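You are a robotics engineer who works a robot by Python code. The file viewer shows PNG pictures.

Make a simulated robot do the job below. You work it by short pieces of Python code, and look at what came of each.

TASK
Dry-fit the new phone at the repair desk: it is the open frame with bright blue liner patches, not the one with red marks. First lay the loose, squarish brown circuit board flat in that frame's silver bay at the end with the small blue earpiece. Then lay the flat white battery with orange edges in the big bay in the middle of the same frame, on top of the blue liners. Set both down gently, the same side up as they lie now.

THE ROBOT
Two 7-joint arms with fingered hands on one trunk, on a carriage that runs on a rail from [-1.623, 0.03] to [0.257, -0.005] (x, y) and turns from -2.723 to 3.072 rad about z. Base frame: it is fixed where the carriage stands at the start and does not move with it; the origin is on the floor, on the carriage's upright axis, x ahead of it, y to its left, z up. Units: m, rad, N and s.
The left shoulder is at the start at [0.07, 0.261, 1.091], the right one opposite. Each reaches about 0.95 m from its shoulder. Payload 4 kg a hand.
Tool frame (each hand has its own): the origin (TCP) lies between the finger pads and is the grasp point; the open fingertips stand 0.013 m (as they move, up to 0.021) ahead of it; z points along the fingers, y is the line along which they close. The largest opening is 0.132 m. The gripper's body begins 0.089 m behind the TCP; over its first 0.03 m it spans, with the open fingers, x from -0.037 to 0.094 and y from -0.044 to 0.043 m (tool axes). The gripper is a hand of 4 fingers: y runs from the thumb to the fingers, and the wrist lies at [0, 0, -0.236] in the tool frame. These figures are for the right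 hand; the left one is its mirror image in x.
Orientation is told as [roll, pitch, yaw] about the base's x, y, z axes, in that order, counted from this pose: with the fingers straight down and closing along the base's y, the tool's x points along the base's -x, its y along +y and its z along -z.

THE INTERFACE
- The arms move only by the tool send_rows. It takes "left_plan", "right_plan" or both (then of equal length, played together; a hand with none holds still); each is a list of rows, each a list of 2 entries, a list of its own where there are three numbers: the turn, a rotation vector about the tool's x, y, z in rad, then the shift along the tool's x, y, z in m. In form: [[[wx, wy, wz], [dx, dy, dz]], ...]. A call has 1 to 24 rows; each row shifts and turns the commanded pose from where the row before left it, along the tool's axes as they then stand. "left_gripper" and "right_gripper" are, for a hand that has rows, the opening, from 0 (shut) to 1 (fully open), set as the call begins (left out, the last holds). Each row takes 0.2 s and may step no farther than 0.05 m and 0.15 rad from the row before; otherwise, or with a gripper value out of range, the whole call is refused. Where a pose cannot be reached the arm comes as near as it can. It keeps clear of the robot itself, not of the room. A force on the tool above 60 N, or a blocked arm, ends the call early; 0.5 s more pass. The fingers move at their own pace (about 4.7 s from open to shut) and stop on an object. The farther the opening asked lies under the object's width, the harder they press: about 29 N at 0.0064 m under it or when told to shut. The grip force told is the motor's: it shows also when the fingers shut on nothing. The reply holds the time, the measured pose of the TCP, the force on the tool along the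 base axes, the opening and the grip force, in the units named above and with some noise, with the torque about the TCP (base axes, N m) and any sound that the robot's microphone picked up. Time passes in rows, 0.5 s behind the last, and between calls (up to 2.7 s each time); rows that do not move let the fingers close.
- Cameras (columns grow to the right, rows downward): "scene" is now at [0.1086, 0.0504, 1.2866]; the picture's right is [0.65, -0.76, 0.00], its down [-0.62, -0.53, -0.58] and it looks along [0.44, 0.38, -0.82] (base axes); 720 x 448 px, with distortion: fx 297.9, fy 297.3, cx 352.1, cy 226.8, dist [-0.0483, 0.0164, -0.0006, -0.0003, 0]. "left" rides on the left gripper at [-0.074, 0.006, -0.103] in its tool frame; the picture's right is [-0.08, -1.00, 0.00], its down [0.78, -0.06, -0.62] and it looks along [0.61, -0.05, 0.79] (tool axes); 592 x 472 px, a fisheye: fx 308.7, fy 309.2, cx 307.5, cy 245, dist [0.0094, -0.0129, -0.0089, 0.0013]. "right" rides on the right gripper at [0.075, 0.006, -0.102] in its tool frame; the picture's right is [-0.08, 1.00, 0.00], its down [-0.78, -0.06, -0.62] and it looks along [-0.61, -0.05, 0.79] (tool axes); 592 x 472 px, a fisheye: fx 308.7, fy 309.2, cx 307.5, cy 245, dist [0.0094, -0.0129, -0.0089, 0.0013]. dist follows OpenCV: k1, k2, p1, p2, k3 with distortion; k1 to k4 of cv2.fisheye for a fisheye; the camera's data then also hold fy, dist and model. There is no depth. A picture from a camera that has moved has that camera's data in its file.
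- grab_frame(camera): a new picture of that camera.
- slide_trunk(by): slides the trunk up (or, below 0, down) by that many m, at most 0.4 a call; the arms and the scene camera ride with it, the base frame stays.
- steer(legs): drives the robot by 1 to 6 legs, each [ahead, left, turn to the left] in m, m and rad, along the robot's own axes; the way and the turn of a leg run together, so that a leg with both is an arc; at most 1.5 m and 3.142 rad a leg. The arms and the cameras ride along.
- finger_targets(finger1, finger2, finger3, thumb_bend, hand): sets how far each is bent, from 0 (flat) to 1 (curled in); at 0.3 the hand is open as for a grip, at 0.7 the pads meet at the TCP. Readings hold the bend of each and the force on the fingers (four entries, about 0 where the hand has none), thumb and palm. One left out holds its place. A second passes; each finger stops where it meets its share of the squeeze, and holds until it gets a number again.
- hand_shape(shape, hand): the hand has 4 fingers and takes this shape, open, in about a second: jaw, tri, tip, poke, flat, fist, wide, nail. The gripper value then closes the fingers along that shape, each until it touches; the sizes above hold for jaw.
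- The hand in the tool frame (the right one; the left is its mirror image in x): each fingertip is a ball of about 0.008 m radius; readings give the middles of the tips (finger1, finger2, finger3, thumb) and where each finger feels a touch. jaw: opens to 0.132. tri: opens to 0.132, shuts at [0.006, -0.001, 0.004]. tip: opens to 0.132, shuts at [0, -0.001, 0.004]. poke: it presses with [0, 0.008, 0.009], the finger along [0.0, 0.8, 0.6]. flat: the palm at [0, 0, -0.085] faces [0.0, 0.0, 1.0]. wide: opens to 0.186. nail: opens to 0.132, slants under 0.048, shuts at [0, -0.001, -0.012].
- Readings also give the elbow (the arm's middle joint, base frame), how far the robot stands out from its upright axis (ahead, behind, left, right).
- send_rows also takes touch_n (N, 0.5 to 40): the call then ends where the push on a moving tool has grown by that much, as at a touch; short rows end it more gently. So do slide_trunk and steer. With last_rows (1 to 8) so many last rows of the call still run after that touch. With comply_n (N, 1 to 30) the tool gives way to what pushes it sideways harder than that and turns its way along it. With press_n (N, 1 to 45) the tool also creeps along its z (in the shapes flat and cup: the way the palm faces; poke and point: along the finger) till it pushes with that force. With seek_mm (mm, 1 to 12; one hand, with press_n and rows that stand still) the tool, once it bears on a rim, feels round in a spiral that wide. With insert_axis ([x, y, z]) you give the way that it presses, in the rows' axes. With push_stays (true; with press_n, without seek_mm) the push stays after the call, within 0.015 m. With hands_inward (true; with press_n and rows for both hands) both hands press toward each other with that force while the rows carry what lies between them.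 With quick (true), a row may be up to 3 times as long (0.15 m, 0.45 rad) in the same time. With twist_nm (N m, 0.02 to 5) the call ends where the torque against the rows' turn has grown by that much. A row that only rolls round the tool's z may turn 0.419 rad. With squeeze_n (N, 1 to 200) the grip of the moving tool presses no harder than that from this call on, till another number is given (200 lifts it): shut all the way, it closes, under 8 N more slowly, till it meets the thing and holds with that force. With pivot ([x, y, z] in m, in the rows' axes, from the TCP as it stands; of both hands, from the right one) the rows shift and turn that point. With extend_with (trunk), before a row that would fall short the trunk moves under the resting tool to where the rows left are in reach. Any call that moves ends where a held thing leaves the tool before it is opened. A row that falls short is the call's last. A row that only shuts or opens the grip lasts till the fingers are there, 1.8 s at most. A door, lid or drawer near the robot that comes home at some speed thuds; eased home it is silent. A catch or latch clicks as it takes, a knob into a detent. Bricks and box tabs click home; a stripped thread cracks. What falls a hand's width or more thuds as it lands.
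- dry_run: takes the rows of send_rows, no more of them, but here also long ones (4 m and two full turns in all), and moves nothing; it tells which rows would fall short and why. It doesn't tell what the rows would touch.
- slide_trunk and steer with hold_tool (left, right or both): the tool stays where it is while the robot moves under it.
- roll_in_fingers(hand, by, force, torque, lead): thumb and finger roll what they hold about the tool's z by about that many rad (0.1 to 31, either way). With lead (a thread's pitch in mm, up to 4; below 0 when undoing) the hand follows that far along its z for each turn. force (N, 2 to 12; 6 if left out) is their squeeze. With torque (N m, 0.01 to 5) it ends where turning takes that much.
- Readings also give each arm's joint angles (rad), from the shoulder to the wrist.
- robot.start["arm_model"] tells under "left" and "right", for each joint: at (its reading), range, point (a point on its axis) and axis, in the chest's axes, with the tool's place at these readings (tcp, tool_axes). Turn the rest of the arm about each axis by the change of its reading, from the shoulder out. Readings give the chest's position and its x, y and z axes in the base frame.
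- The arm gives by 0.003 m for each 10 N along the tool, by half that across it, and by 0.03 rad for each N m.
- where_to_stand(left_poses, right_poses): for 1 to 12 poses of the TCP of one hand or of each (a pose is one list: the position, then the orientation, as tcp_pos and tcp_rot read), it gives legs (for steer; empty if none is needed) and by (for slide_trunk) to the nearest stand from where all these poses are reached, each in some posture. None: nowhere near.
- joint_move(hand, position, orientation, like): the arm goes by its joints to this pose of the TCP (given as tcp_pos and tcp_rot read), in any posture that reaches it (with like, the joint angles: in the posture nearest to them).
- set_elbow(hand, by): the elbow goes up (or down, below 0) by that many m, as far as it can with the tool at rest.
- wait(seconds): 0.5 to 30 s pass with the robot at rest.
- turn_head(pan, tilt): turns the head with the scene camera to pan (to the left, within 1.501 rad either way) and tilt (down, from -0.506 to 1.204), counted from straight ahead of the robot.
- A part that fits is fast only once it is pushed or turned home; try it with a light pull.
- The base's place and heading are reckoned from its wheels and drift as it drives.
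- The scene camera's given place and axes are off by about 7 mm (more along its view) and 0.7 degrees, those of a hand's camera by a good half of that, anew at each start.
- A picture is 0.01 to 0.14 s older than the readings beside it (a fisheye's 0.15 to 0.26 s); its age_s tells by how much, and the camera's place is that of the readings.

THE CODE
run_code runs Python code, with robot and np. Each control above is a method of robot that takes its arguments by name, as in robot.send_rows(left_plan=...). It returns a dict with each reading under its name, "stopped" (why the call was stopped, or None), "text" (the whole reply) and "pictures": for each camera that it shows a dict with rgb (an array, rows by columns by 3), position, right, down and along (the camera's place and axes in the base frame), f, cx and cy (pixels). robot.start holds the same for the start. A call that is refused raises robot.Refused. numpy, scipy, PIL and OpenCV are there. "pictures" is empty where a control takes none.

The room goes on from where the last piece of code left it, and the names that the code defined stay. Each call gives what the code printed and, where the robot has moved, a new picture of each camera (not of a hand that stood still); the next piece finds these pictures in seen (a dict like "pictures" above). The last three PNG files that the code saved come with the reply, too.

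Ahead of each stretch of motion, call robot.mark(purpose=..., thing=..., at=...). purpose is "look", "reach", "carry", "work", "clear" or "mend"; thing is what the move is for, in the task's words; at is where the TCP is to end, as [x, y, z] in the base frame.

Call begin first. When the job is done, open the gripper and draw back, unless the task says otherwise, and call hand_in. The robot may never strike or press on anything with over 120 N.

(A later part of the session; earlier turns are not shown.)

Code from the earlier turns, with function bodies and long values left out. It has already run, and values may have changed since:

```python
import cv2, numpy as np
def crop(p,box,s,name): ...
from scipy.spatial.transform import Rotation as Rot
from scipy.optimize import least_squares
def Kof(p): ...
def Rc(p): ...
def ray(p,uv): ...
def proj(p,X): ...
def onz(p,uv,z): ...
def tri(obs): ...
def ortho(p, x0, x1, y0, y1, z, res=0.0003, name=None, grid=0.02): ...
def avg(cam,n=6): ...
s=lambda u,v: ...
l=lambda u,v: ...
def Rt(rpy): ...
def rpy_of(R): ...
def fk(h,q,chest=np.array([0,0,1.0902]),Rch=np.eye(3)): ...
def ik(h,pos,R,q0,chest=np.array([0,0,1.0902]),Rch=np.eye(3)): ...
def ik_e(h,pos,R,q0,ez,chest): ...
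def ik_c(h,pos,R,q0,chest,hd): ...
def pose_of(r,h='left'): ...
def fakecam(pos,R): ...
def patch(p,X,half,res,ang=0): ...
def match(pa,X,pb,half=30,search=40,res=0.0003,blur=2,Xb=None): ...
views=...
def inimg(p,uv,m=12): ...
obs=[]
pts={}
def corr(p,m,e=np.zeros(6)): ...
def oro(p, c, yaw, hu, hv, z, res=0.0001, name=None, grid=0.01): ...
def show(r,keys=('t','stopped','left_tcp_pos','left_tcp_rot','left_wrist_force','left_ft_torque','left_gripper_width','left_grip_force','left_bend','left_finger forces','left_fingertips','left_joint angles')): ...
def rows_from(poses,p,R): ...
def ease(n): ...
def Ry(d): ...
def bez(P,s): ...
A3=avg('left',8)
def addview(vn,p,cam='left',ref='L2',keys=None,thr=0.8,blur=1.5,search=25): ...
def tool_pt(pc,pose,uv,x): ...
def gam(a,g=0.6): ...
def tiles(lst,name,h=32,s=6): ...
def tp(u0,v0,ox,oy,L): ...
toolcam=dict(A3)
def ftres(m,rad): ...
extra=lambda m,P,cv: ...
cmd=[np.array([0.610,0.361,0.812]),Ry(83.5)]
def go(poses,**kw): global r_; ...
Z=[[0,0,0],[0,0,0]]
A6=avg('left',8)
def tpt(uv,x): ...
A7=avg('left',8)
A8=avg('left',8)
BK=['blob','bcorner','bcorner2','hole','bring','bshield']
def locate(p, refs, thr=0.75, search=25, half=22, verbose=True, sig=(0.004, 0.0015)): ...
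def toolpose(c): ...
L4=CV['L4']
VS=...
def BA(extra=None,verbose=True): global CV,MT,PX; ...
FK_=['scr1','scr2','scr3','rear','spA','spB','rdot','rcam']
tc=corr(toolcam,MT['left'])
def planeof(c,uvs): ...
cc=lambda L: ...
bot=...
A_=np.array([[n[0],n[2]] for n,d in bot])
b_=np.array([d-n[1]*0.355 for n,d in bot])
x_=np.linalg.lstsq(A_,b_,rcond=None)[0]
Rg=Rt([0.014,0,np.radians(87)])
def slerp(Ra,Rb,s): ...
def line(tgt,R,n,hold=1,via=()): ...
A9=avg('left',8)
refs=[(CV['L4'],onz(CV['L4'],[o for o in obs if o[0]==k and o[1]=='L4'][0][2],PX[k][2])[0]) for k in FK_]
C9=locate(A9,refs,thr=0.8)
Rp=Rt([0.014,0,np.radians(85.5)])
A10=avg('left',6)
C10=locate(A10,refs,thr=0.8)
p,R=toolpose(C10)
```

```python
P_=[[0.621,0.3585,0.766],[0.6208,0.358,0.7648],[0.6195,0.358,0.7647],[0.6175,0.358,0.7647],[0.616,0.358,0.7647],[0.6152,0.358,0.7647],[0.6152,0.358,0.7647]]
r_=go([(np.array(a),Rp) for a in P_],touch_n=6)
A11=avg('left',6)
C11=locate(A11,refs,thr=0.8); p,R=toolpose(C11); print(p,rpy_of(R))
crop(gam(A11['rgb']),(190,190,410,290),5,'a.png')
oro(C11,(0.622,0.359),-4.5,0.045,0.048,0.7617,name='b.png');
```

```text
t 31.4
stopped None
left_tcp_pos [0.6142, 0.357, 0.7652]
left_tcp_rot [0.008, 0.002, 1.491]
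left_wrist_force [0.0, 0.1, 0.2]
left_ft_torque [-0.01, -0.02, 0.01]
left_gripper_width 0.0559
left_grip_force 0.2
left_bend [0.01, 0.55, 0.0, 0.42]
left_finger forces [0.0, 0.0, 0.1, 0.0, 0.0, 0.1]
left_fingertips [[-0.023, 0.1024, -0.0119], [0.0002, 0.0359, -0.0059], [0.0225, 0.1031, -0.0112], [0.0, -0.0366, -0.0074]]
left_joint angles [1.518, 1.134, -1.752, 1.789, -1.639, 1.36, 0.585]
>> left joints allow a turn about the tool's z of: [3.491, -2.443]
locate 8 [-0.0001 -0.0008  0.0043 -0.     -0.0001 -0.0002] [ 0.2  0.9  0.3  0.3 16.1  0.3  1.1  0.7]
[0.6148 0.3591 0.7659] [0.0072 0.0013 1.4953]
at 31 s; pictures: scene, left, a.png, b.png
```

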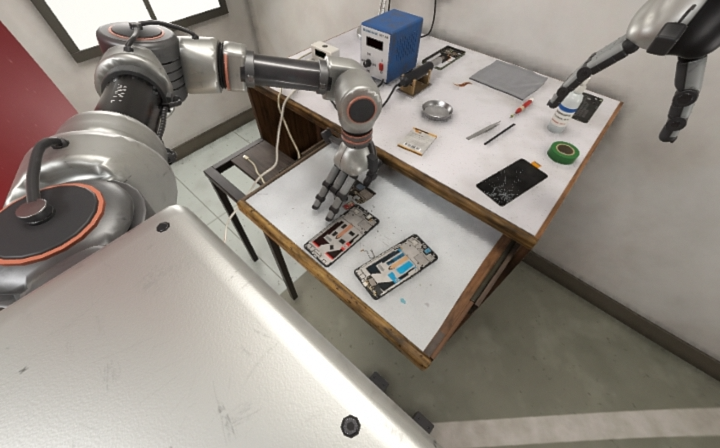

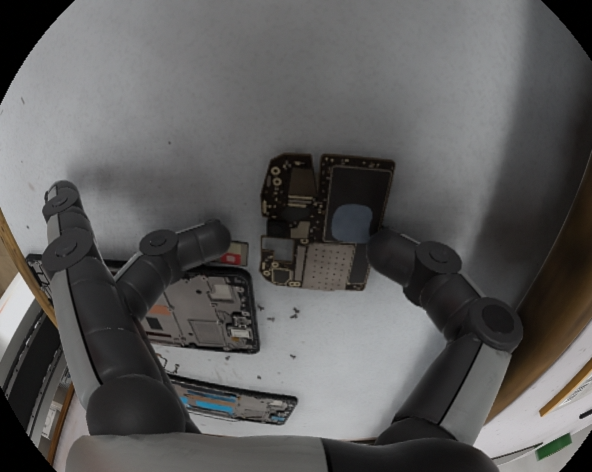

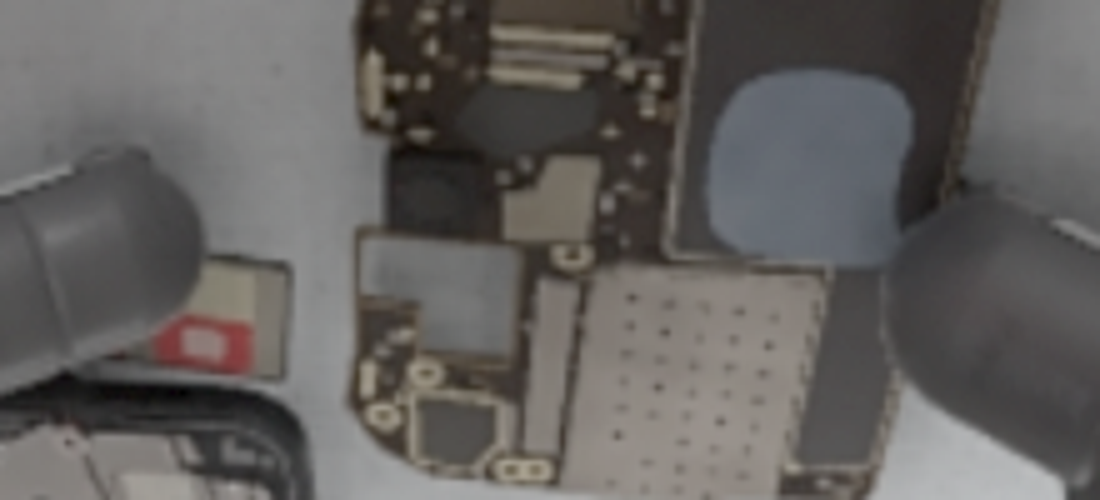

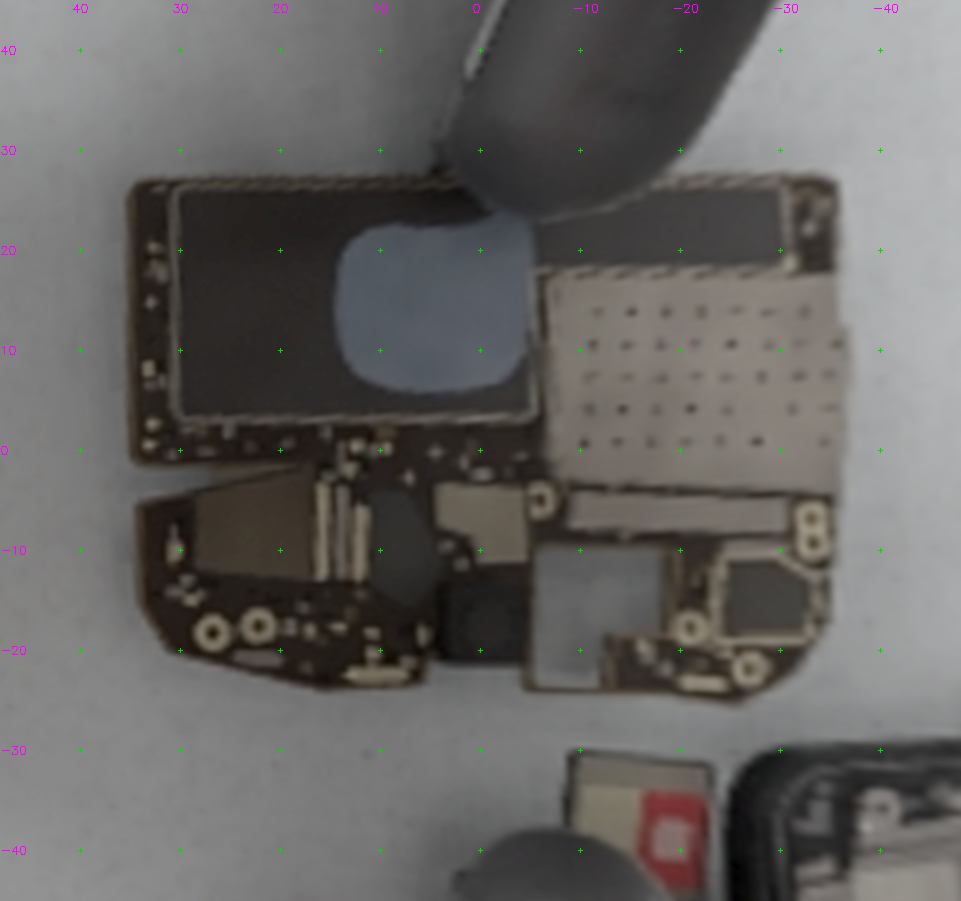

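```python
P_=[[0.6142,0.358,0.7647],[0.6137,0.358,0.7647],[0.6137,0.358,0.7647],[0.616,0.3583,0.765],[0.619,0.3586,0.765]]
r_=robot.send_rows(left_plan=rows_from([(np.array(a),Rp) for a in P_],*cmd)); cmd[0]=np.array(P_[-1]); print(r_['stopped'])
robot.mark(purpose="mend",thing="circuit board",at=[0.6218,0.359,0.7625])
Rp=Rt([0.017,0,np.radians(85.8)])
r_=go(line([0.6218,0.359,0.7625],Rp,3,hold=2),left_gripper=0.0485/0.132,touch_n=4)
A12=avg('left',6)
C12=locate(A12,refs,thr=0.85); p,R=toolpose(C12); print(p,rpy_of(R))
oro(C12,p[:2],np.degrees(rpy_of(R)[2])-90,0.045,0.048,0.7617,name='b.png')
crop(gam(A12['rgb']),(190,190,410,290),5,'a.png')
```

```text
None
t 33.9
stopped None
left_tcp_pos [0.6221, 0.3588, 0.7631]
left_tcp_rot [0.008, 0.002, 1.491]
left_wrist_force [-0.7, 0.6, -0.4]
left_ft_torque [-0.01, -0.01, 0.0]
left_gripper_width 0.0481
left_grip_force 0.1
left_bend [0.01, 0.59, 0.01, 0.42]
left_finger forces [0.0, 0.0, 0.0, 0.1, 0.0, 0.1]
left_fingertips [[-0.023, 0.1024, -0.0119], [0.0, 0.0319, -0.0109], [0.0226, 0.1022, -0.0113], [-0.0007, -0.0325, -0.0114]]
left_joint angles [1.511, 1.122, -1.749, 1.766, -1.637, 1.356, 0.572]
>> left_mean force: [0.27, -0.27, 0.2]
>> left joints allow a turn about the tool's z of: [3.491, -2.443]
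locate 8 [ 0.0022 -0.0001  0.0001  0.      0.0006 -0.0024] [0.3 0.5 0.  0.4 0.1 0.1 0.2 0.4]
[0.6207 0.3596 0.7632] [ 0.0086 -0.0004  1.4924]
at 34 s; pictures: scene, left, b.png, a.png
```

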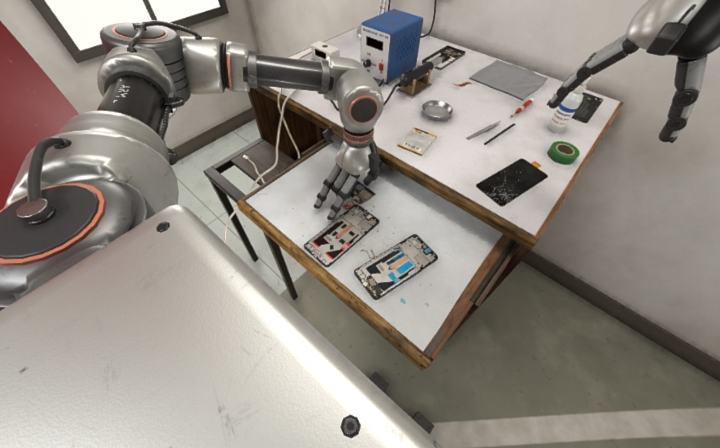

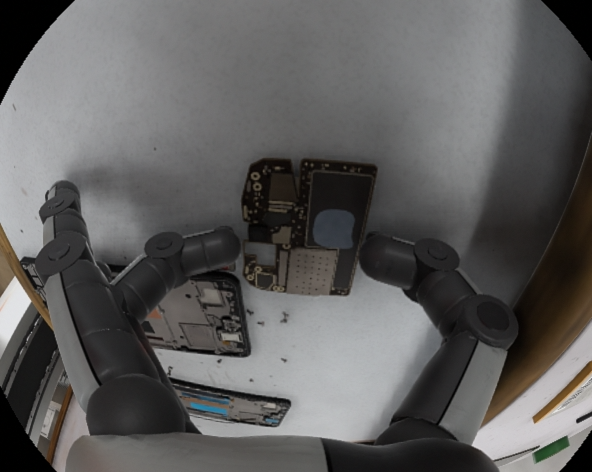

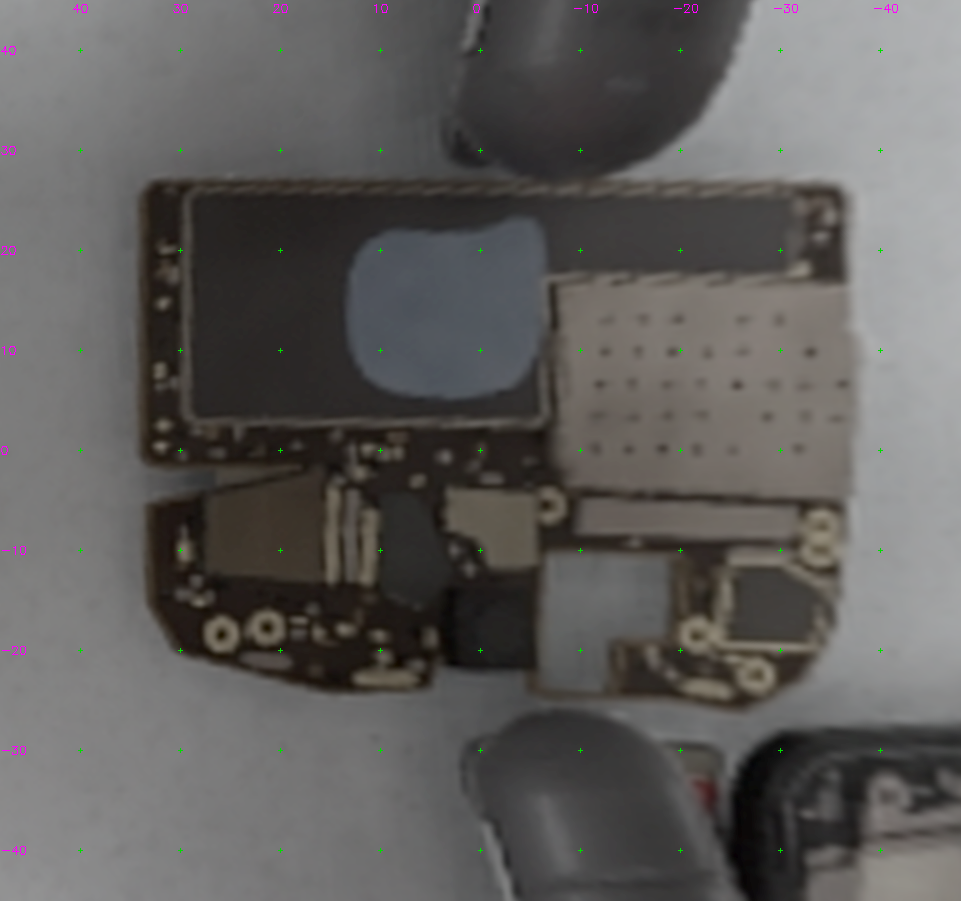

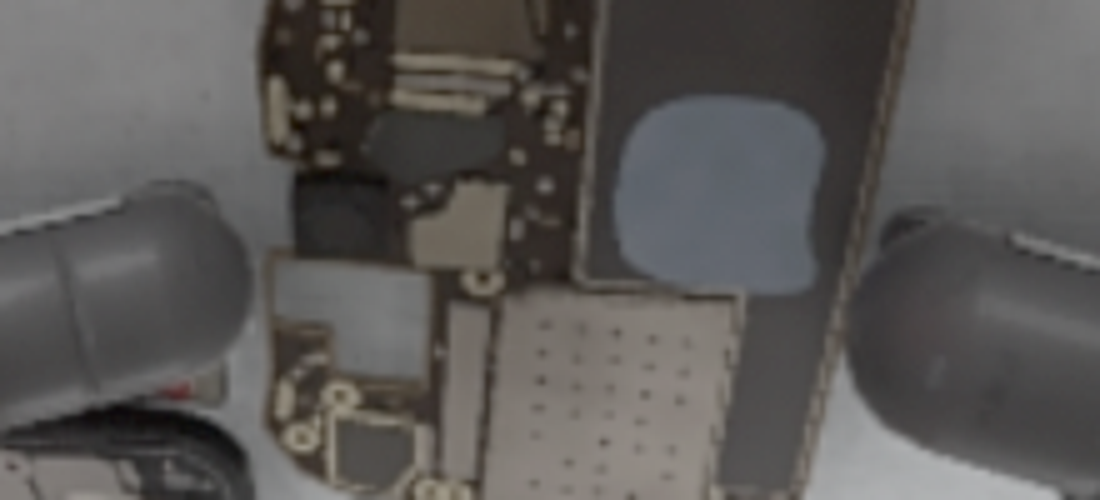

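```python
robot.mark(purpose="mend",thing="circuit board",at=[0.622,0.359,0.758])
r_=go([(np.array([0.6228,0.3588,0.7618]),Rp),(np.array([0.6228,0.3588,0.7605]),Rp)]+[(np.array([0.6228,0.3588,0.7605]),Rp)]*8,press_n=5)
ff=r_['left_finger forces']
A13=avg('left',6)
C13=locate(A13,refs,thr=0.85); p,R=toolpose(C13); print(p,rpy_of(R))
crop(gam(A13['rgb']),(190,190,410,290),5,'a.png')
if ff[1]>0.5 and ff[4]>0.5 and ff[0]+ff[2]<0.8 and p[2]<0.7592:
    r_=robot.send_rows(left_plan=[Z]*6,press_n=4,squeeze_n=6,left_gripper=0.0385/0.132); show(r_)
    A14=avg('left',6)
    crop(gam(A14['rgb']),(190,190,410,290),5,'b.png')
```

```text
t 36.1
stopped None
left_tcp_pos [0.6212, 0.3585, 0.7574]
left_tcp_rot [0.006, 0.002, 1.491]
left_wrist_force [-0.1, 0.9, 5.7]
left_ft_torque [-0.01, 0.07, 0.0]
left_gripper_width 0.0487
left_grip_force 0.1
left_bend [0.01, 0.59, 0.01, 0.42]
left_finger forces [0.0, 2.3, 0.2, 0.1, 2.8, 0.1]
left_fingertips [[-0.0231, 0.103, -0.0111], [0.0, 0.0319, -0.0109], [0.0232, 0.1029, -0.0119], [-0.0003, -0.0342, -0.0125]]
left_joint angles [1.501, 1.117, -1.751, 1.758, -1.642, 1.346, 0.571]
>> left_mean force: [0.16, 1.3, 4.8]
>> left_touch: [-, [0.0002, 0.0282, -0.0028], -, [-0.0004, -0.0283, -0.0032]]
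>> left joints allow a turn about the tool's z of: [3.491, -2.443]
locate 7 [ 0.001   0.0011  0.0006 -0.0002  0.0005 -0.0003] [0.4 0.3 0.1 0.4 0.2 0.3 0.2]
[0.622  0.3594 0.7581] [ 0.0084 -0.0012  1.4914]
t 37.9
stopped None
left_tcp_pos [0.6221, 0.3596, 0.7585]
left_tcp_rot [0.022, 0.001, 1.493]
left_wrist_force [-3.3, 0.0, 5.3]
left_ft_torque [0.0, 0.5, -0.01]
left_gripper_width 0.0415
left_grip_force 4.9
left_bend [0.09, 0.61, 0.09, 0.44]
left_finger forces [2.5, 7.9, 3.0, 0.1, 8.2, 0.0]
left_fingertips [[-0.0229, 0.0948, -0.0064], [-0.0006, 0.0302, -0.0119], [0.0231, 0.0959, -0.0058], [-0.0001, -0.03, -0.0128]]
left_joint angles [1.501, 1.114, -1.751, 1.751, -1.634, 1.358, 0.567]
>> left_mean force: [-0.95, 0.28, 4.39]
>> left_touch: [[-0.0223, 0.0949, -0.0009], [0.0023, 0.0266, -0.0027], [0.0245, 0.0953, -0.0001], [-0.002, -0.0239, -0.0038]]
>> left joints allow a turn about the tool's z of: [3.491, -2.443]
at 38 s; pictures: scene, left, a.png, b.png
```

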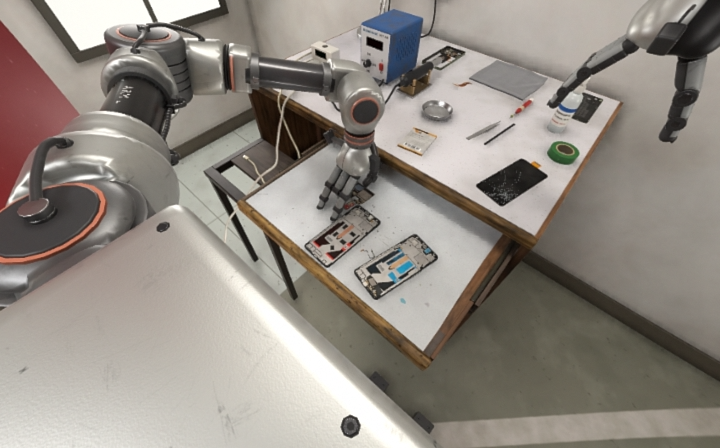

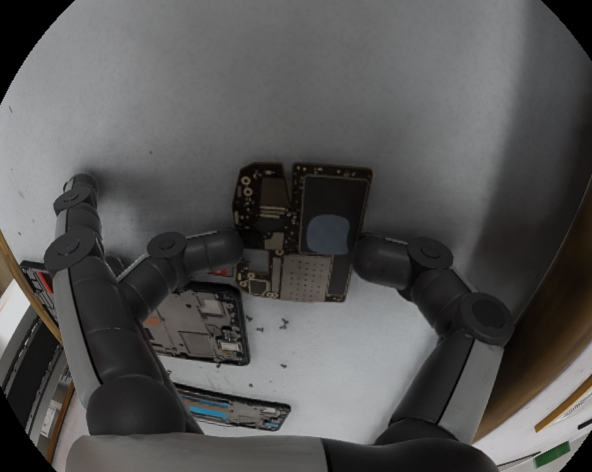

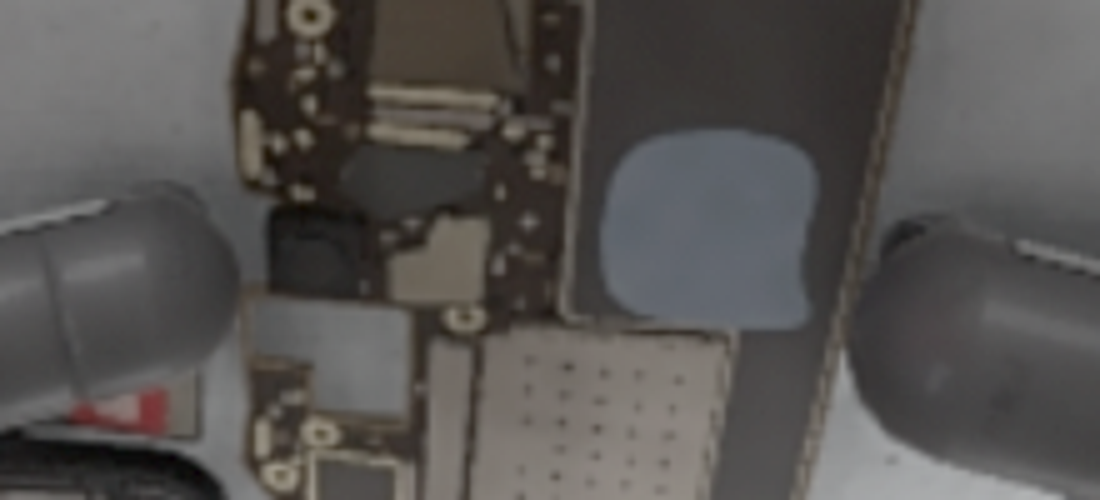

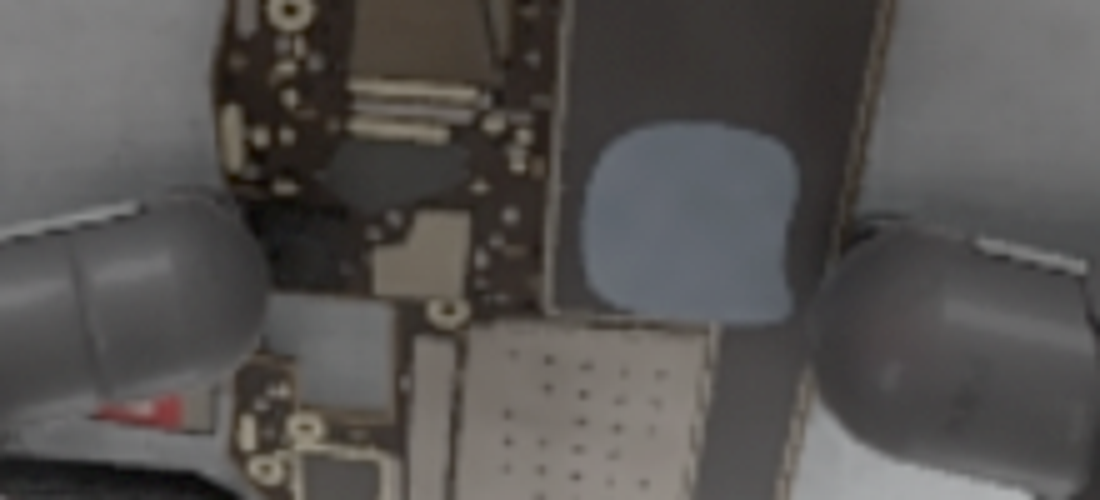

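```python
robot.mark(purpose="carry",thing="circuit board",at=[0.622,0.359,0.776])
cmd[:]=[np.array([0.6228,0.3588,0.757]),Rp]
r15=go([(cmd[0]+[0,0,d],Rp) for d in [0.0015,0.004,0.008,0.014,0.019,0.019]])
A15=avg('left',8)
crop(gam(A15['rgb'],0.7),(130,110,520,340),3,'a.png')
```

```text
t 39.2
stopped None
left_tcp_pos [0.6237, 0.3596, 0.7753]
left_tcp_rot [0.01, 0.001, 1.491]
left_wrist_force [0.8, -1.1, 0.5]
left_ft_torque [0.01, 0.0, 0.01]
left_gripper_width 0.0415
left_grip_force 5.1
left_bend [0.19, 0.61, 0.2, 0.44]
left_finger forces [0.0, 8.4, 0.0, 0.0, 10.3, 0.0]
left_fingertips [[-0.0227, 0.0862, -0.0007], [-0.0006, 0.0302, -0.0119], [0.0228, 0.085, 0.0005], [-0.0001, -0.03, -0.0128]]
left_joint angles [1.524, 1.126, -1.731, 1.768, -1.625, 1.386, 0.569]
>> left_touch: [-, [0.002, 0.0256, -0.0038], -, [-0.0011, -0.0233, -0.0044]]
>> left joints allow a turn about the tool's z of: [3.491, -2.443]
at 39 s; pictures: scene, left, a.png
```

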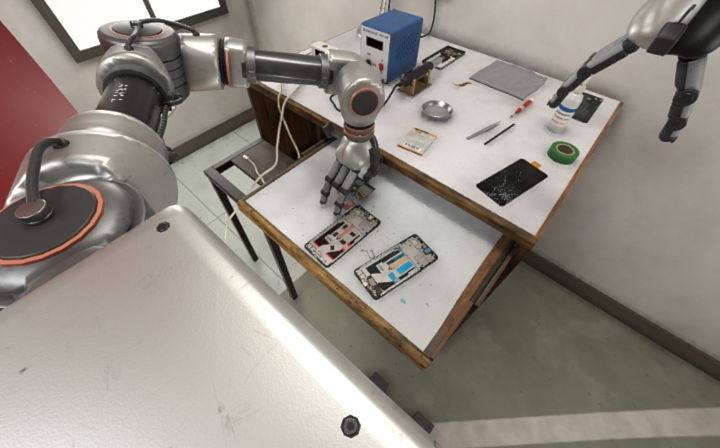

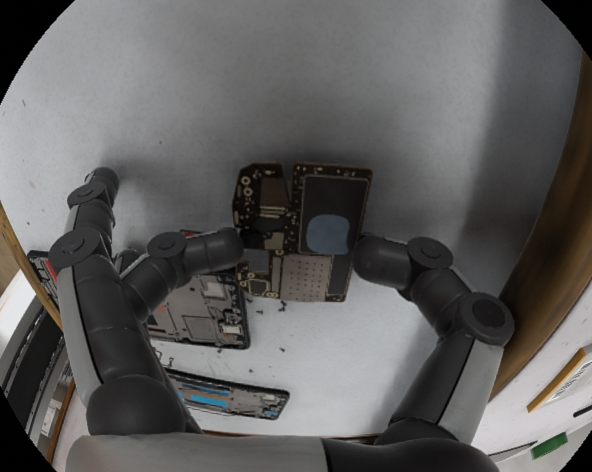

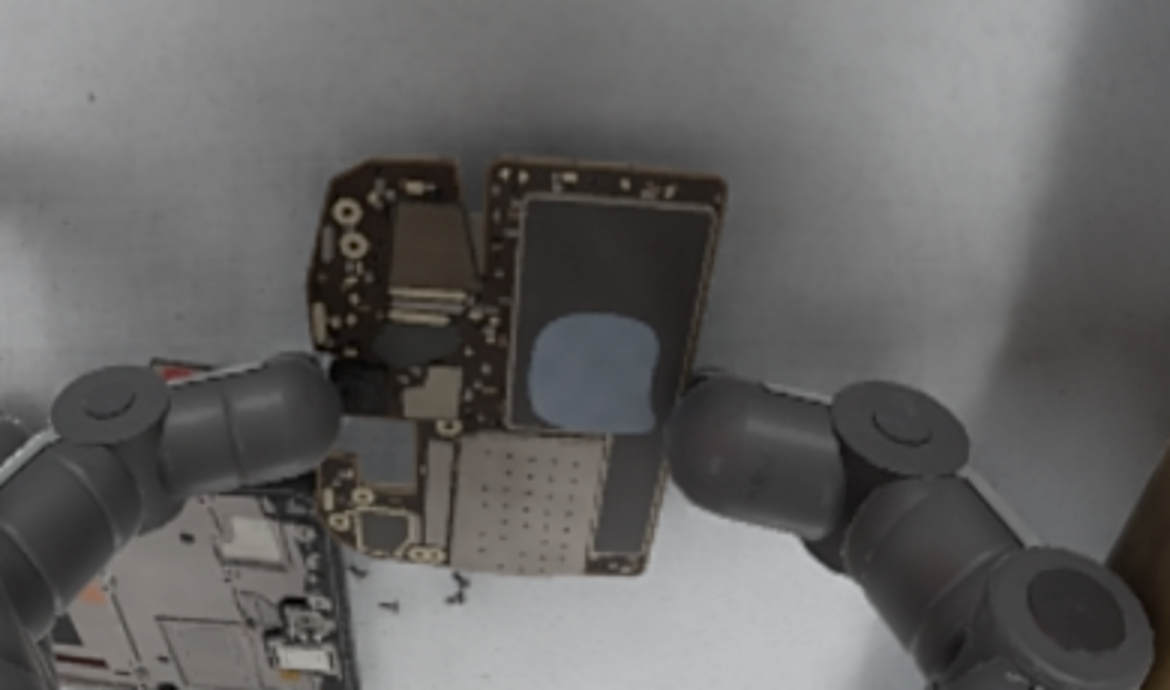

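```python
A16=avg('left',8)
crop(gam(np.hstack([A15['rgb'][150:330,30:260],A16['rgb'][150:330,30:260]]),0.7),(0,0,460,180),2,'c.png')
print(PX['liner'],PX['ear'],PX['cu'],PX['dark'])
oro(CV['L2'],(0.5215,0.169),-14.2,0.088,0.046,0.7625,res=0.00016,name='a.png');
oro(CV['L3'],(0.5215,0.169),-14.2,0.088,0.046,0.7625,res=0.00016,name='b.png');
```

```text
[0.514  0.1629 0.7624] [0.5871 0.1392 0.7641] [0.5471 0.1676 0.762 ] [0.476  0.2009 0.7623]
at 39 s; pictures: c.png, a.png, b.png
```

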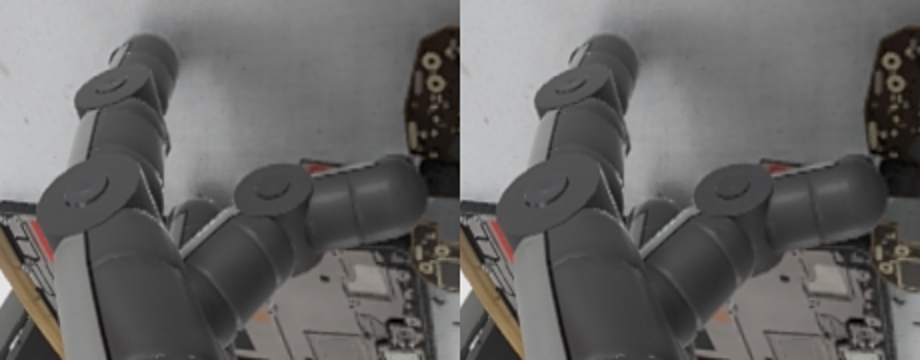

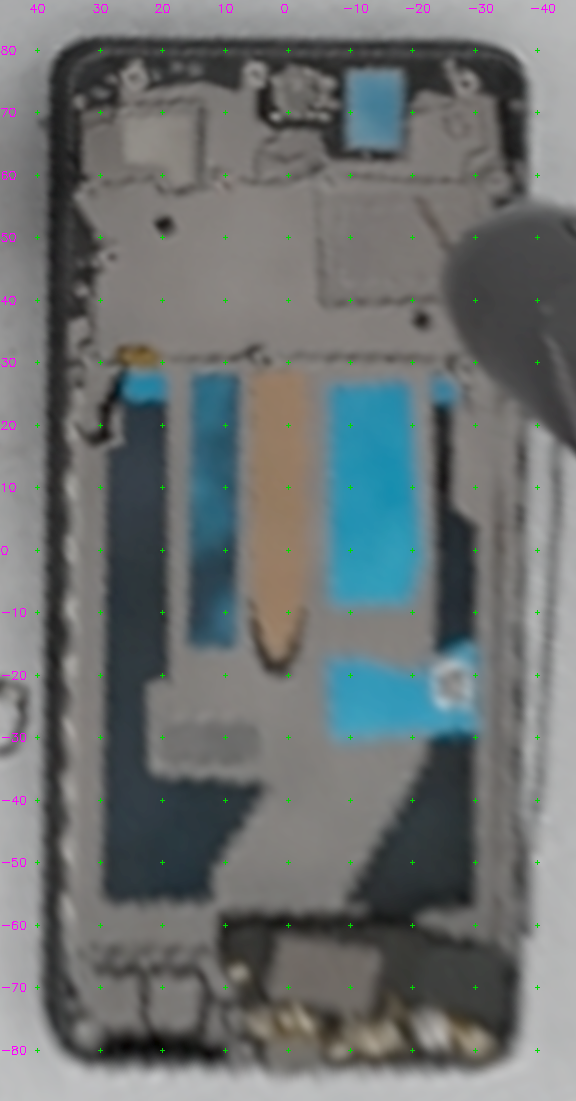

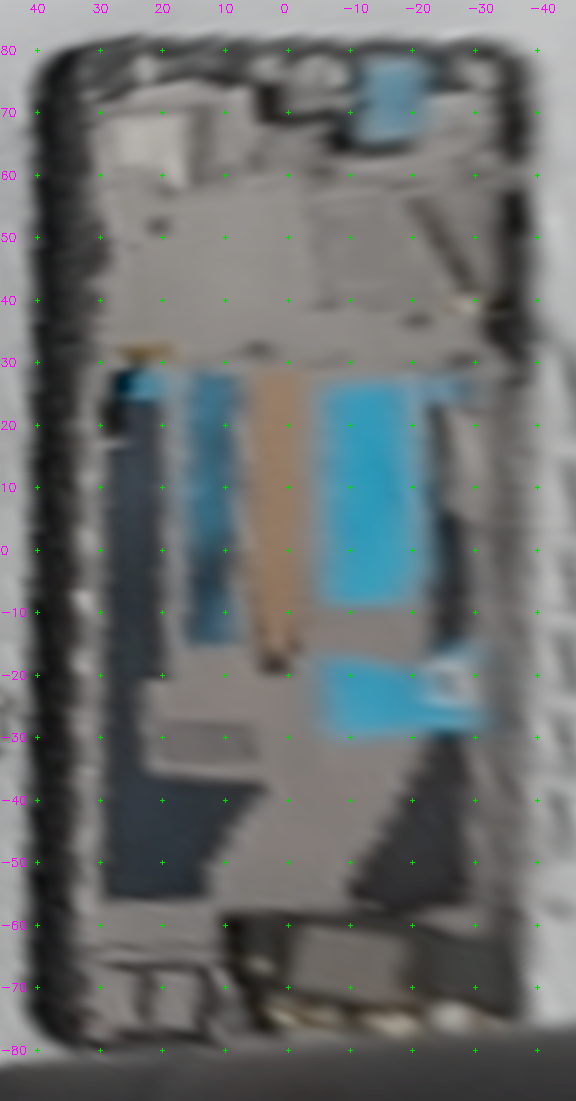

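```python
FC=np.array([0.5215,0.169]); FY=-14.5
def fw(u,v,z): 
    a=np.radians(FY); return np.array([FC[0]+np.cos(a)*u-np.sin(a)*v,FC[1]+np.sin(a)*u+np.cos(a)*v,z])
print('board corners in tool',onz(tc,[(372,168),(345,301),(232,210),(250,163)],-0.0045))
tgt=fw(0.0505,-0.0015,0.786); print(tgt)
w=np.r_[0.05,0.11,[0.1498]*20,0.11,0.05]; ss=np.cumsum(w)/w.sum()
p0=cmd[0].copy()
poses=[(bez([p0,[0.59,0.34,0.80],[0.565,0.19,0.80],tgt],s),Rt([0.017+(0.005-0.017)*s,0,np.radians(85.8)-s*w.sum()])) for s in ss]
print(np.degrees(rpy_of(poses[-1][1])))
d=robot.dry_run(left_plan=rows_from(poses,*cmd)); print(d['text'])
if d['text'].startswith('every row'):
    robot.mark(purpose="carry",thing="circuit board",at=[float(a) for a in tgt])
    r17=go(poses)
```

```text
board corners in tool [[-0.0349 -0.0235 -0.0045]
 [ 0.0345 -0.0241 -0.0045]
 [-0.014   0.0267 -0.0045]
 [-0.0338  0.0191 -0.0045]]
[0.57   0.1549 0.786 ]
[   0.2865    0.     -104.1928]
every row is in reach
left fingertips at the last pose, as now bent (base frame): [[0.647, 0.112, 0.786], [0.598, 0.148, 0.796], [0.657, 0.157, 0.786], [0.54, 0.163, 0.797]]
t 44.4
stopped None
left_tcp_pos [0.5689, 0.1558, 0.7866]
left_tcp_rot [0.007, -0.001, -1.822]
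left_wrist_force [0.6, 0.1, -0.2]
left_ft_torque [-0.02, 0.0, 0.02]
left_gripper_width 0.0415
left_grip_force 4.8
left_bend [0.19, 0.61, 0.2, 0.44]
left_finger forces [0.0, 8.5, 0.1, 0.0, 10.8, 0.0]
left_fingertips [[-0.0227, 0.0862, -0.0007], [-0.0006, 0.0302, -0.0119], [0.0228, 0.085, 0.0005], [-0.0001, -0.03, -0.0128]]
left_joint angles [1.564, 0.702, -1.763, 1.965, -1.658, 1.388, -2.122]
>> left_touch: [-, [0.0019, 0.0255, -0.0033], -, [-0.0012, -0.024, -0.0038]]
>> left joints allow a turn about the tool's z of: [0.873, -5.061]
at 44 s; pictures: scene, left
```

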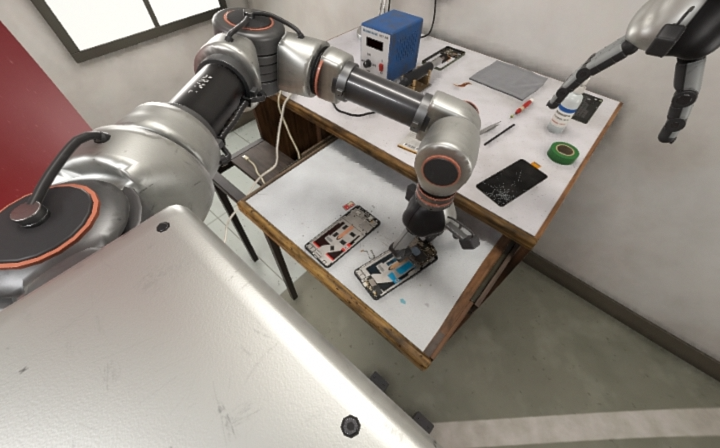

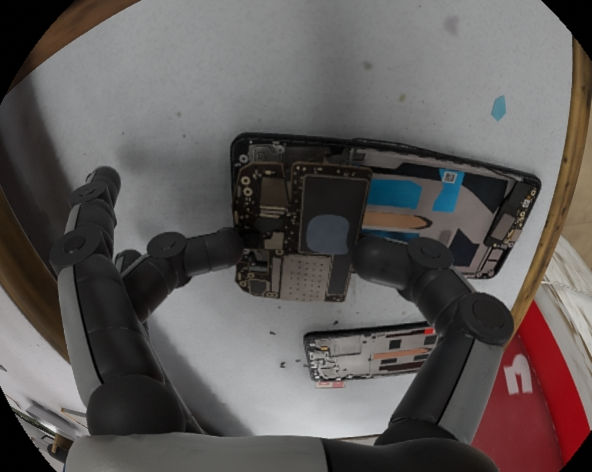

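```python
A17=avg('left',10)
crop(gam(A17['rgb'],0.6),(215,115,555,315),4,'c.png')
for k,(u,v) in {'cutip':(-0.018,0.002),'qr':(-0.021,-0.026),'l2c':(-0.017,-0.007),'l1c':(-0.009,-0.019),'sub':(-0.063,-0.015)}.items():
    X=fw(u,v,0.7625); pts[k]=PX[k]=X; obs.append((k,'L2',proj(CV['L2'],X)[0],0.5))
addview('L17',A17,ref='L2',keys=['stain','liner2','cutip','qr','l2c','l1c','sub','rear','scr1','scr2','rsq'],search=15,thr=0.82)
BA(extra); tc=corr(toolcam,MT['left'])
print(toolpose(CV['L17'])[0],rpy_of(toolpose(CV['L17'])[1]))
oro(CV['L17'],FC,FY,0.088,0.046,0.7625,res=0.00016,name='a.png');
oro(CV['L2'],FC,FY,0.088,0.046,0.7625,res=0.00016,name='b.png');
```

```text
[('stain', 0.97), ('liner2', 0.88), ('cutip', 0.9), ('qr', 0.84), ('l2c', 0.91), ('l1c', 0.92), ('sub', 0.78), ('rear', 0), ('scr1', 0.9), ('scr2', 0.82), ('rsq', 0.94)]
{'left': array([-0.0095,  0.0024,  0.0064,  0.0032, -0.0022, -0.003 ]), 'right': array([-0.0021, -0.0079,  0.0029,  0.0028,  0.0061,  0.0009]), 'scene': array([ 0.015 , -0.0051, -0.0075,  0.007 , -0.0012, -0.0007])} [-0.0006  0.0006] 84.73462690041077
L0 14 0.19 [ 0.0011 -0.0004 -0.0001  0.0002  0.0006 -0.0001]
R0 11 0.14 [-0.0004  0.0001 -0.0001 -0.0001 -0.0004  0.0002]
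S0 16 0.23 [-0.0001  0.      0.     -0.0001 -0.0001  0.    ]
L1 20 0.19 [-0.     -0.0005 -0.0005  0.0002  0.      0.0001]
R1 6 0.33 [ 0.0003 -0.0001 -0.0001  0.0002  0.0005 -0.0001]
S1 19 0.22 [ 0.0002 -0.0001  0.      0.0002  0.     -0.    ]
L2 26 0.16 [-0.0001  0.0006 -0.0006 -0.0004  0.0004  0.0004]
L3 15 0.11 [-0.0003 -0.0001 -0.0195  0.0005 -0.0023  0.0016]
L4 13 0.15 [-0.0004 -0.0005  0.0005  0.0018  0.0002  0.0039]
L6 13 0.15 [-0.0001  0.0004  0.0003 -0.0011 -0.0003  0.0004]
L7 5 0.27 [ 0.0003 -0.0001 -0.      0.     -0.0002 -0.0015]
L8 6 0.12 [-0.0001 -0.0002  0.      0.0001 -0.0002 -0.0004]
L17 8 0.11 [ 0.0005  0.0003  0.0018 -0.0009  0.0003 -0.    ]
{'bcorner': np.float64(0.7612), 'bcorner2': np.float64(0.7613), 'bflex': np.float64(0.8353), 'blob': np.float64(0.7625), 'bring': np.float64(0.7615), 'bshield': np.float64(0.7627), 'code': np.float64(0.8353), 'crack': np.float64(0.8326), 'cu': np.float64(0.7621), 'cutip': np.float64(0.7629), 'dark': np.float64(0.7624), 'ear': np.float64(0.7644), 'flex': np.float64(0.7599), 'hole': np.float64(0.7611), 'l1c': np.float64(0.7631), 'l2c': np.float64(0.7633), 'liner': np.float64(0.7625), 'liner2': np.float64(0.7632), 'qr': np.float64(0.7634), 'rcam': np.float64(0.7626), 'rdiam': np.float64(0.7623), 'rdot': np.float64(0.7648), 'rear': np.float64(0.7648), 'rsq': np.float64(0.7614), 'rsq2': np.float64(0.7638), 'sc1': np.float64(0.8303), 'sc2': np.float64(0.8313), 'scr1': np.float64(0.7603), 'scr2': np.float64(0.7603), 'scr3': np.float64(0.7611), 'sim': np.float64(0.7602), 'spA': np.float64(0.7589), 'spB': np.float64(0.7586), 'stain': np.float64(0.7615), 'sub': np.float64(0.7628), 'tab': np.float64(0.8316)}
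[0.568  0.1546 0.7856] [ 0.0074 -0.0018 -1.8215]
at 44 s; pictures: c.png, a.png, b.png
```

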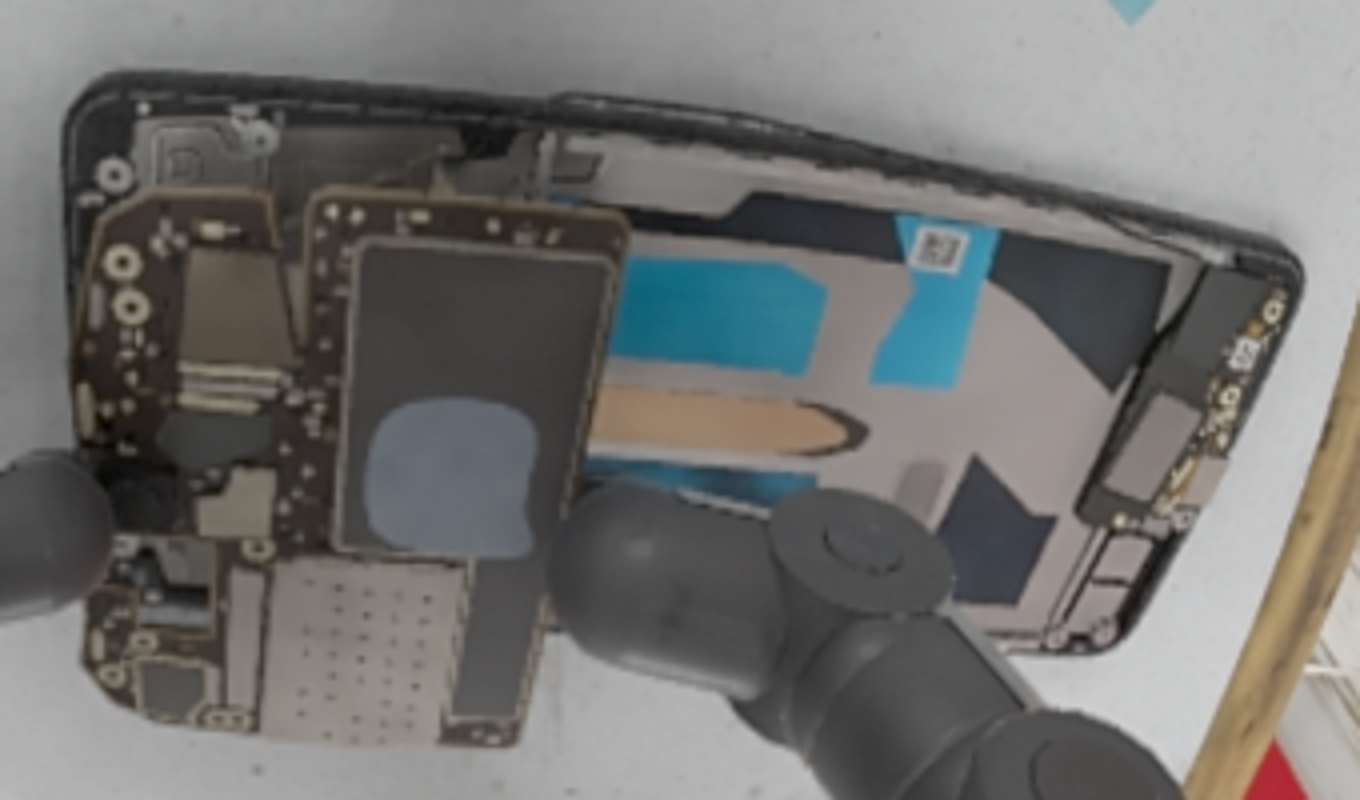

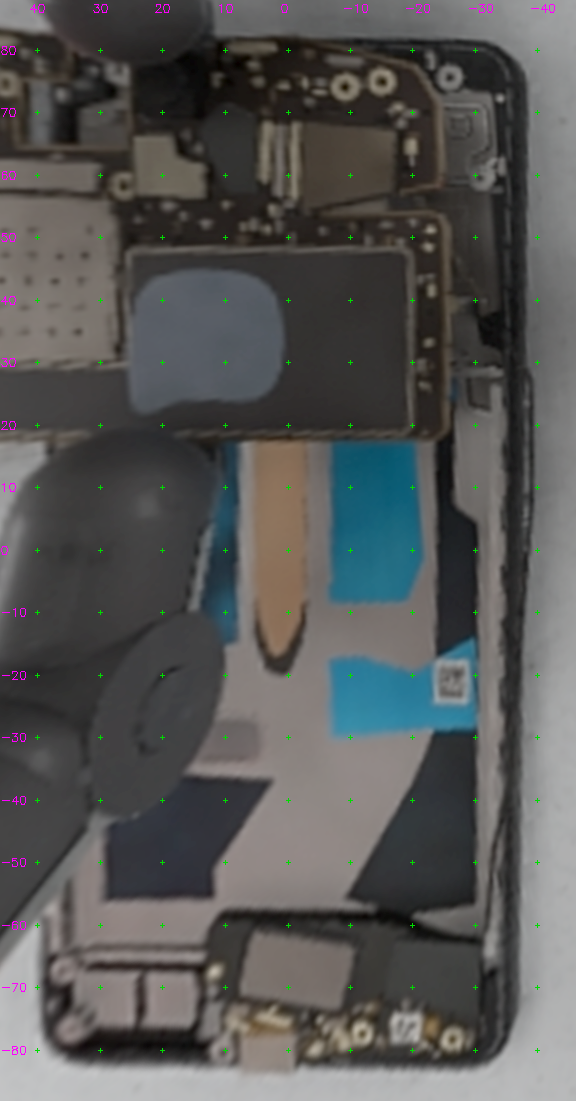

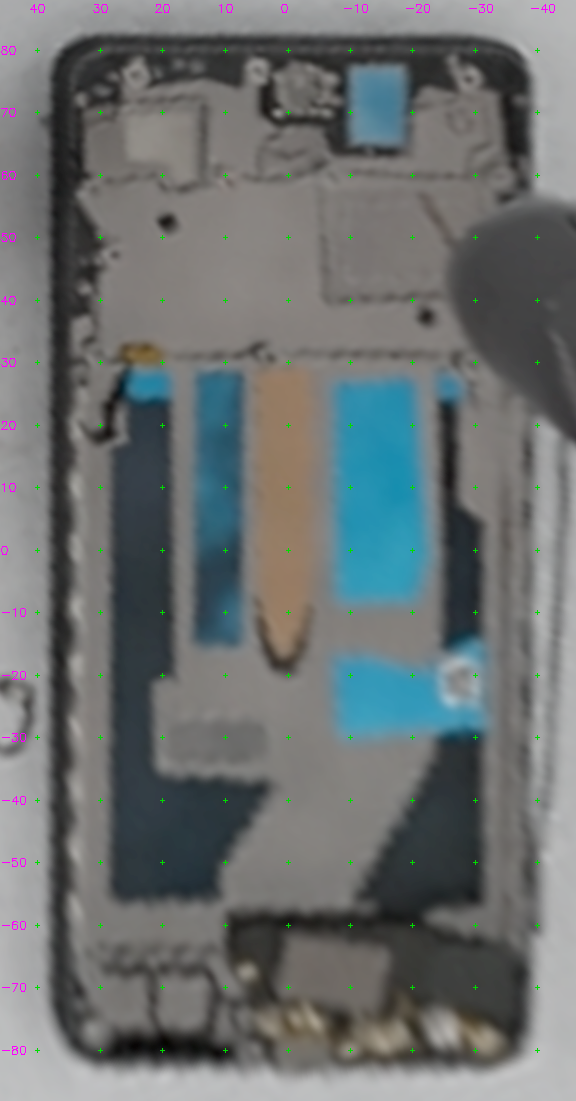

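```python
FY=-14.75
pT,RT=toolpose(CV['L17'])
c=fw(0.052,0,0)[:2]
ib=oro(CV['L17'],c,FY,0.036,0.045,pT[2]+0.0045,name='a.png',grid=0.005)
i2=oro(CV['L2'],c,FY,0.036,0.045,0.7645,name='b.png',grid=0.005)
i3=oro(CV['L17'],c,FY,0.036,0.045,0.7645,name='c.png',grid=0.005)
def fl(X):
    a=np.radians(FY); d=np.array(X)[:2]-FC; return np.array([np.cos(a)*d[0]+np.sin(a)*d[1],-np.sin(a)*d[0]+np.cos(a)*d[1]])
print(fl(pT),fl(cmd[0]),cmd[0])
```

```text
[ 0.0486 -0.0021] [ 0.0505 -0.0013] [0.57   0.1549 0.786 ]
at 44 s; pictures: a.png, b.png, c.png
```

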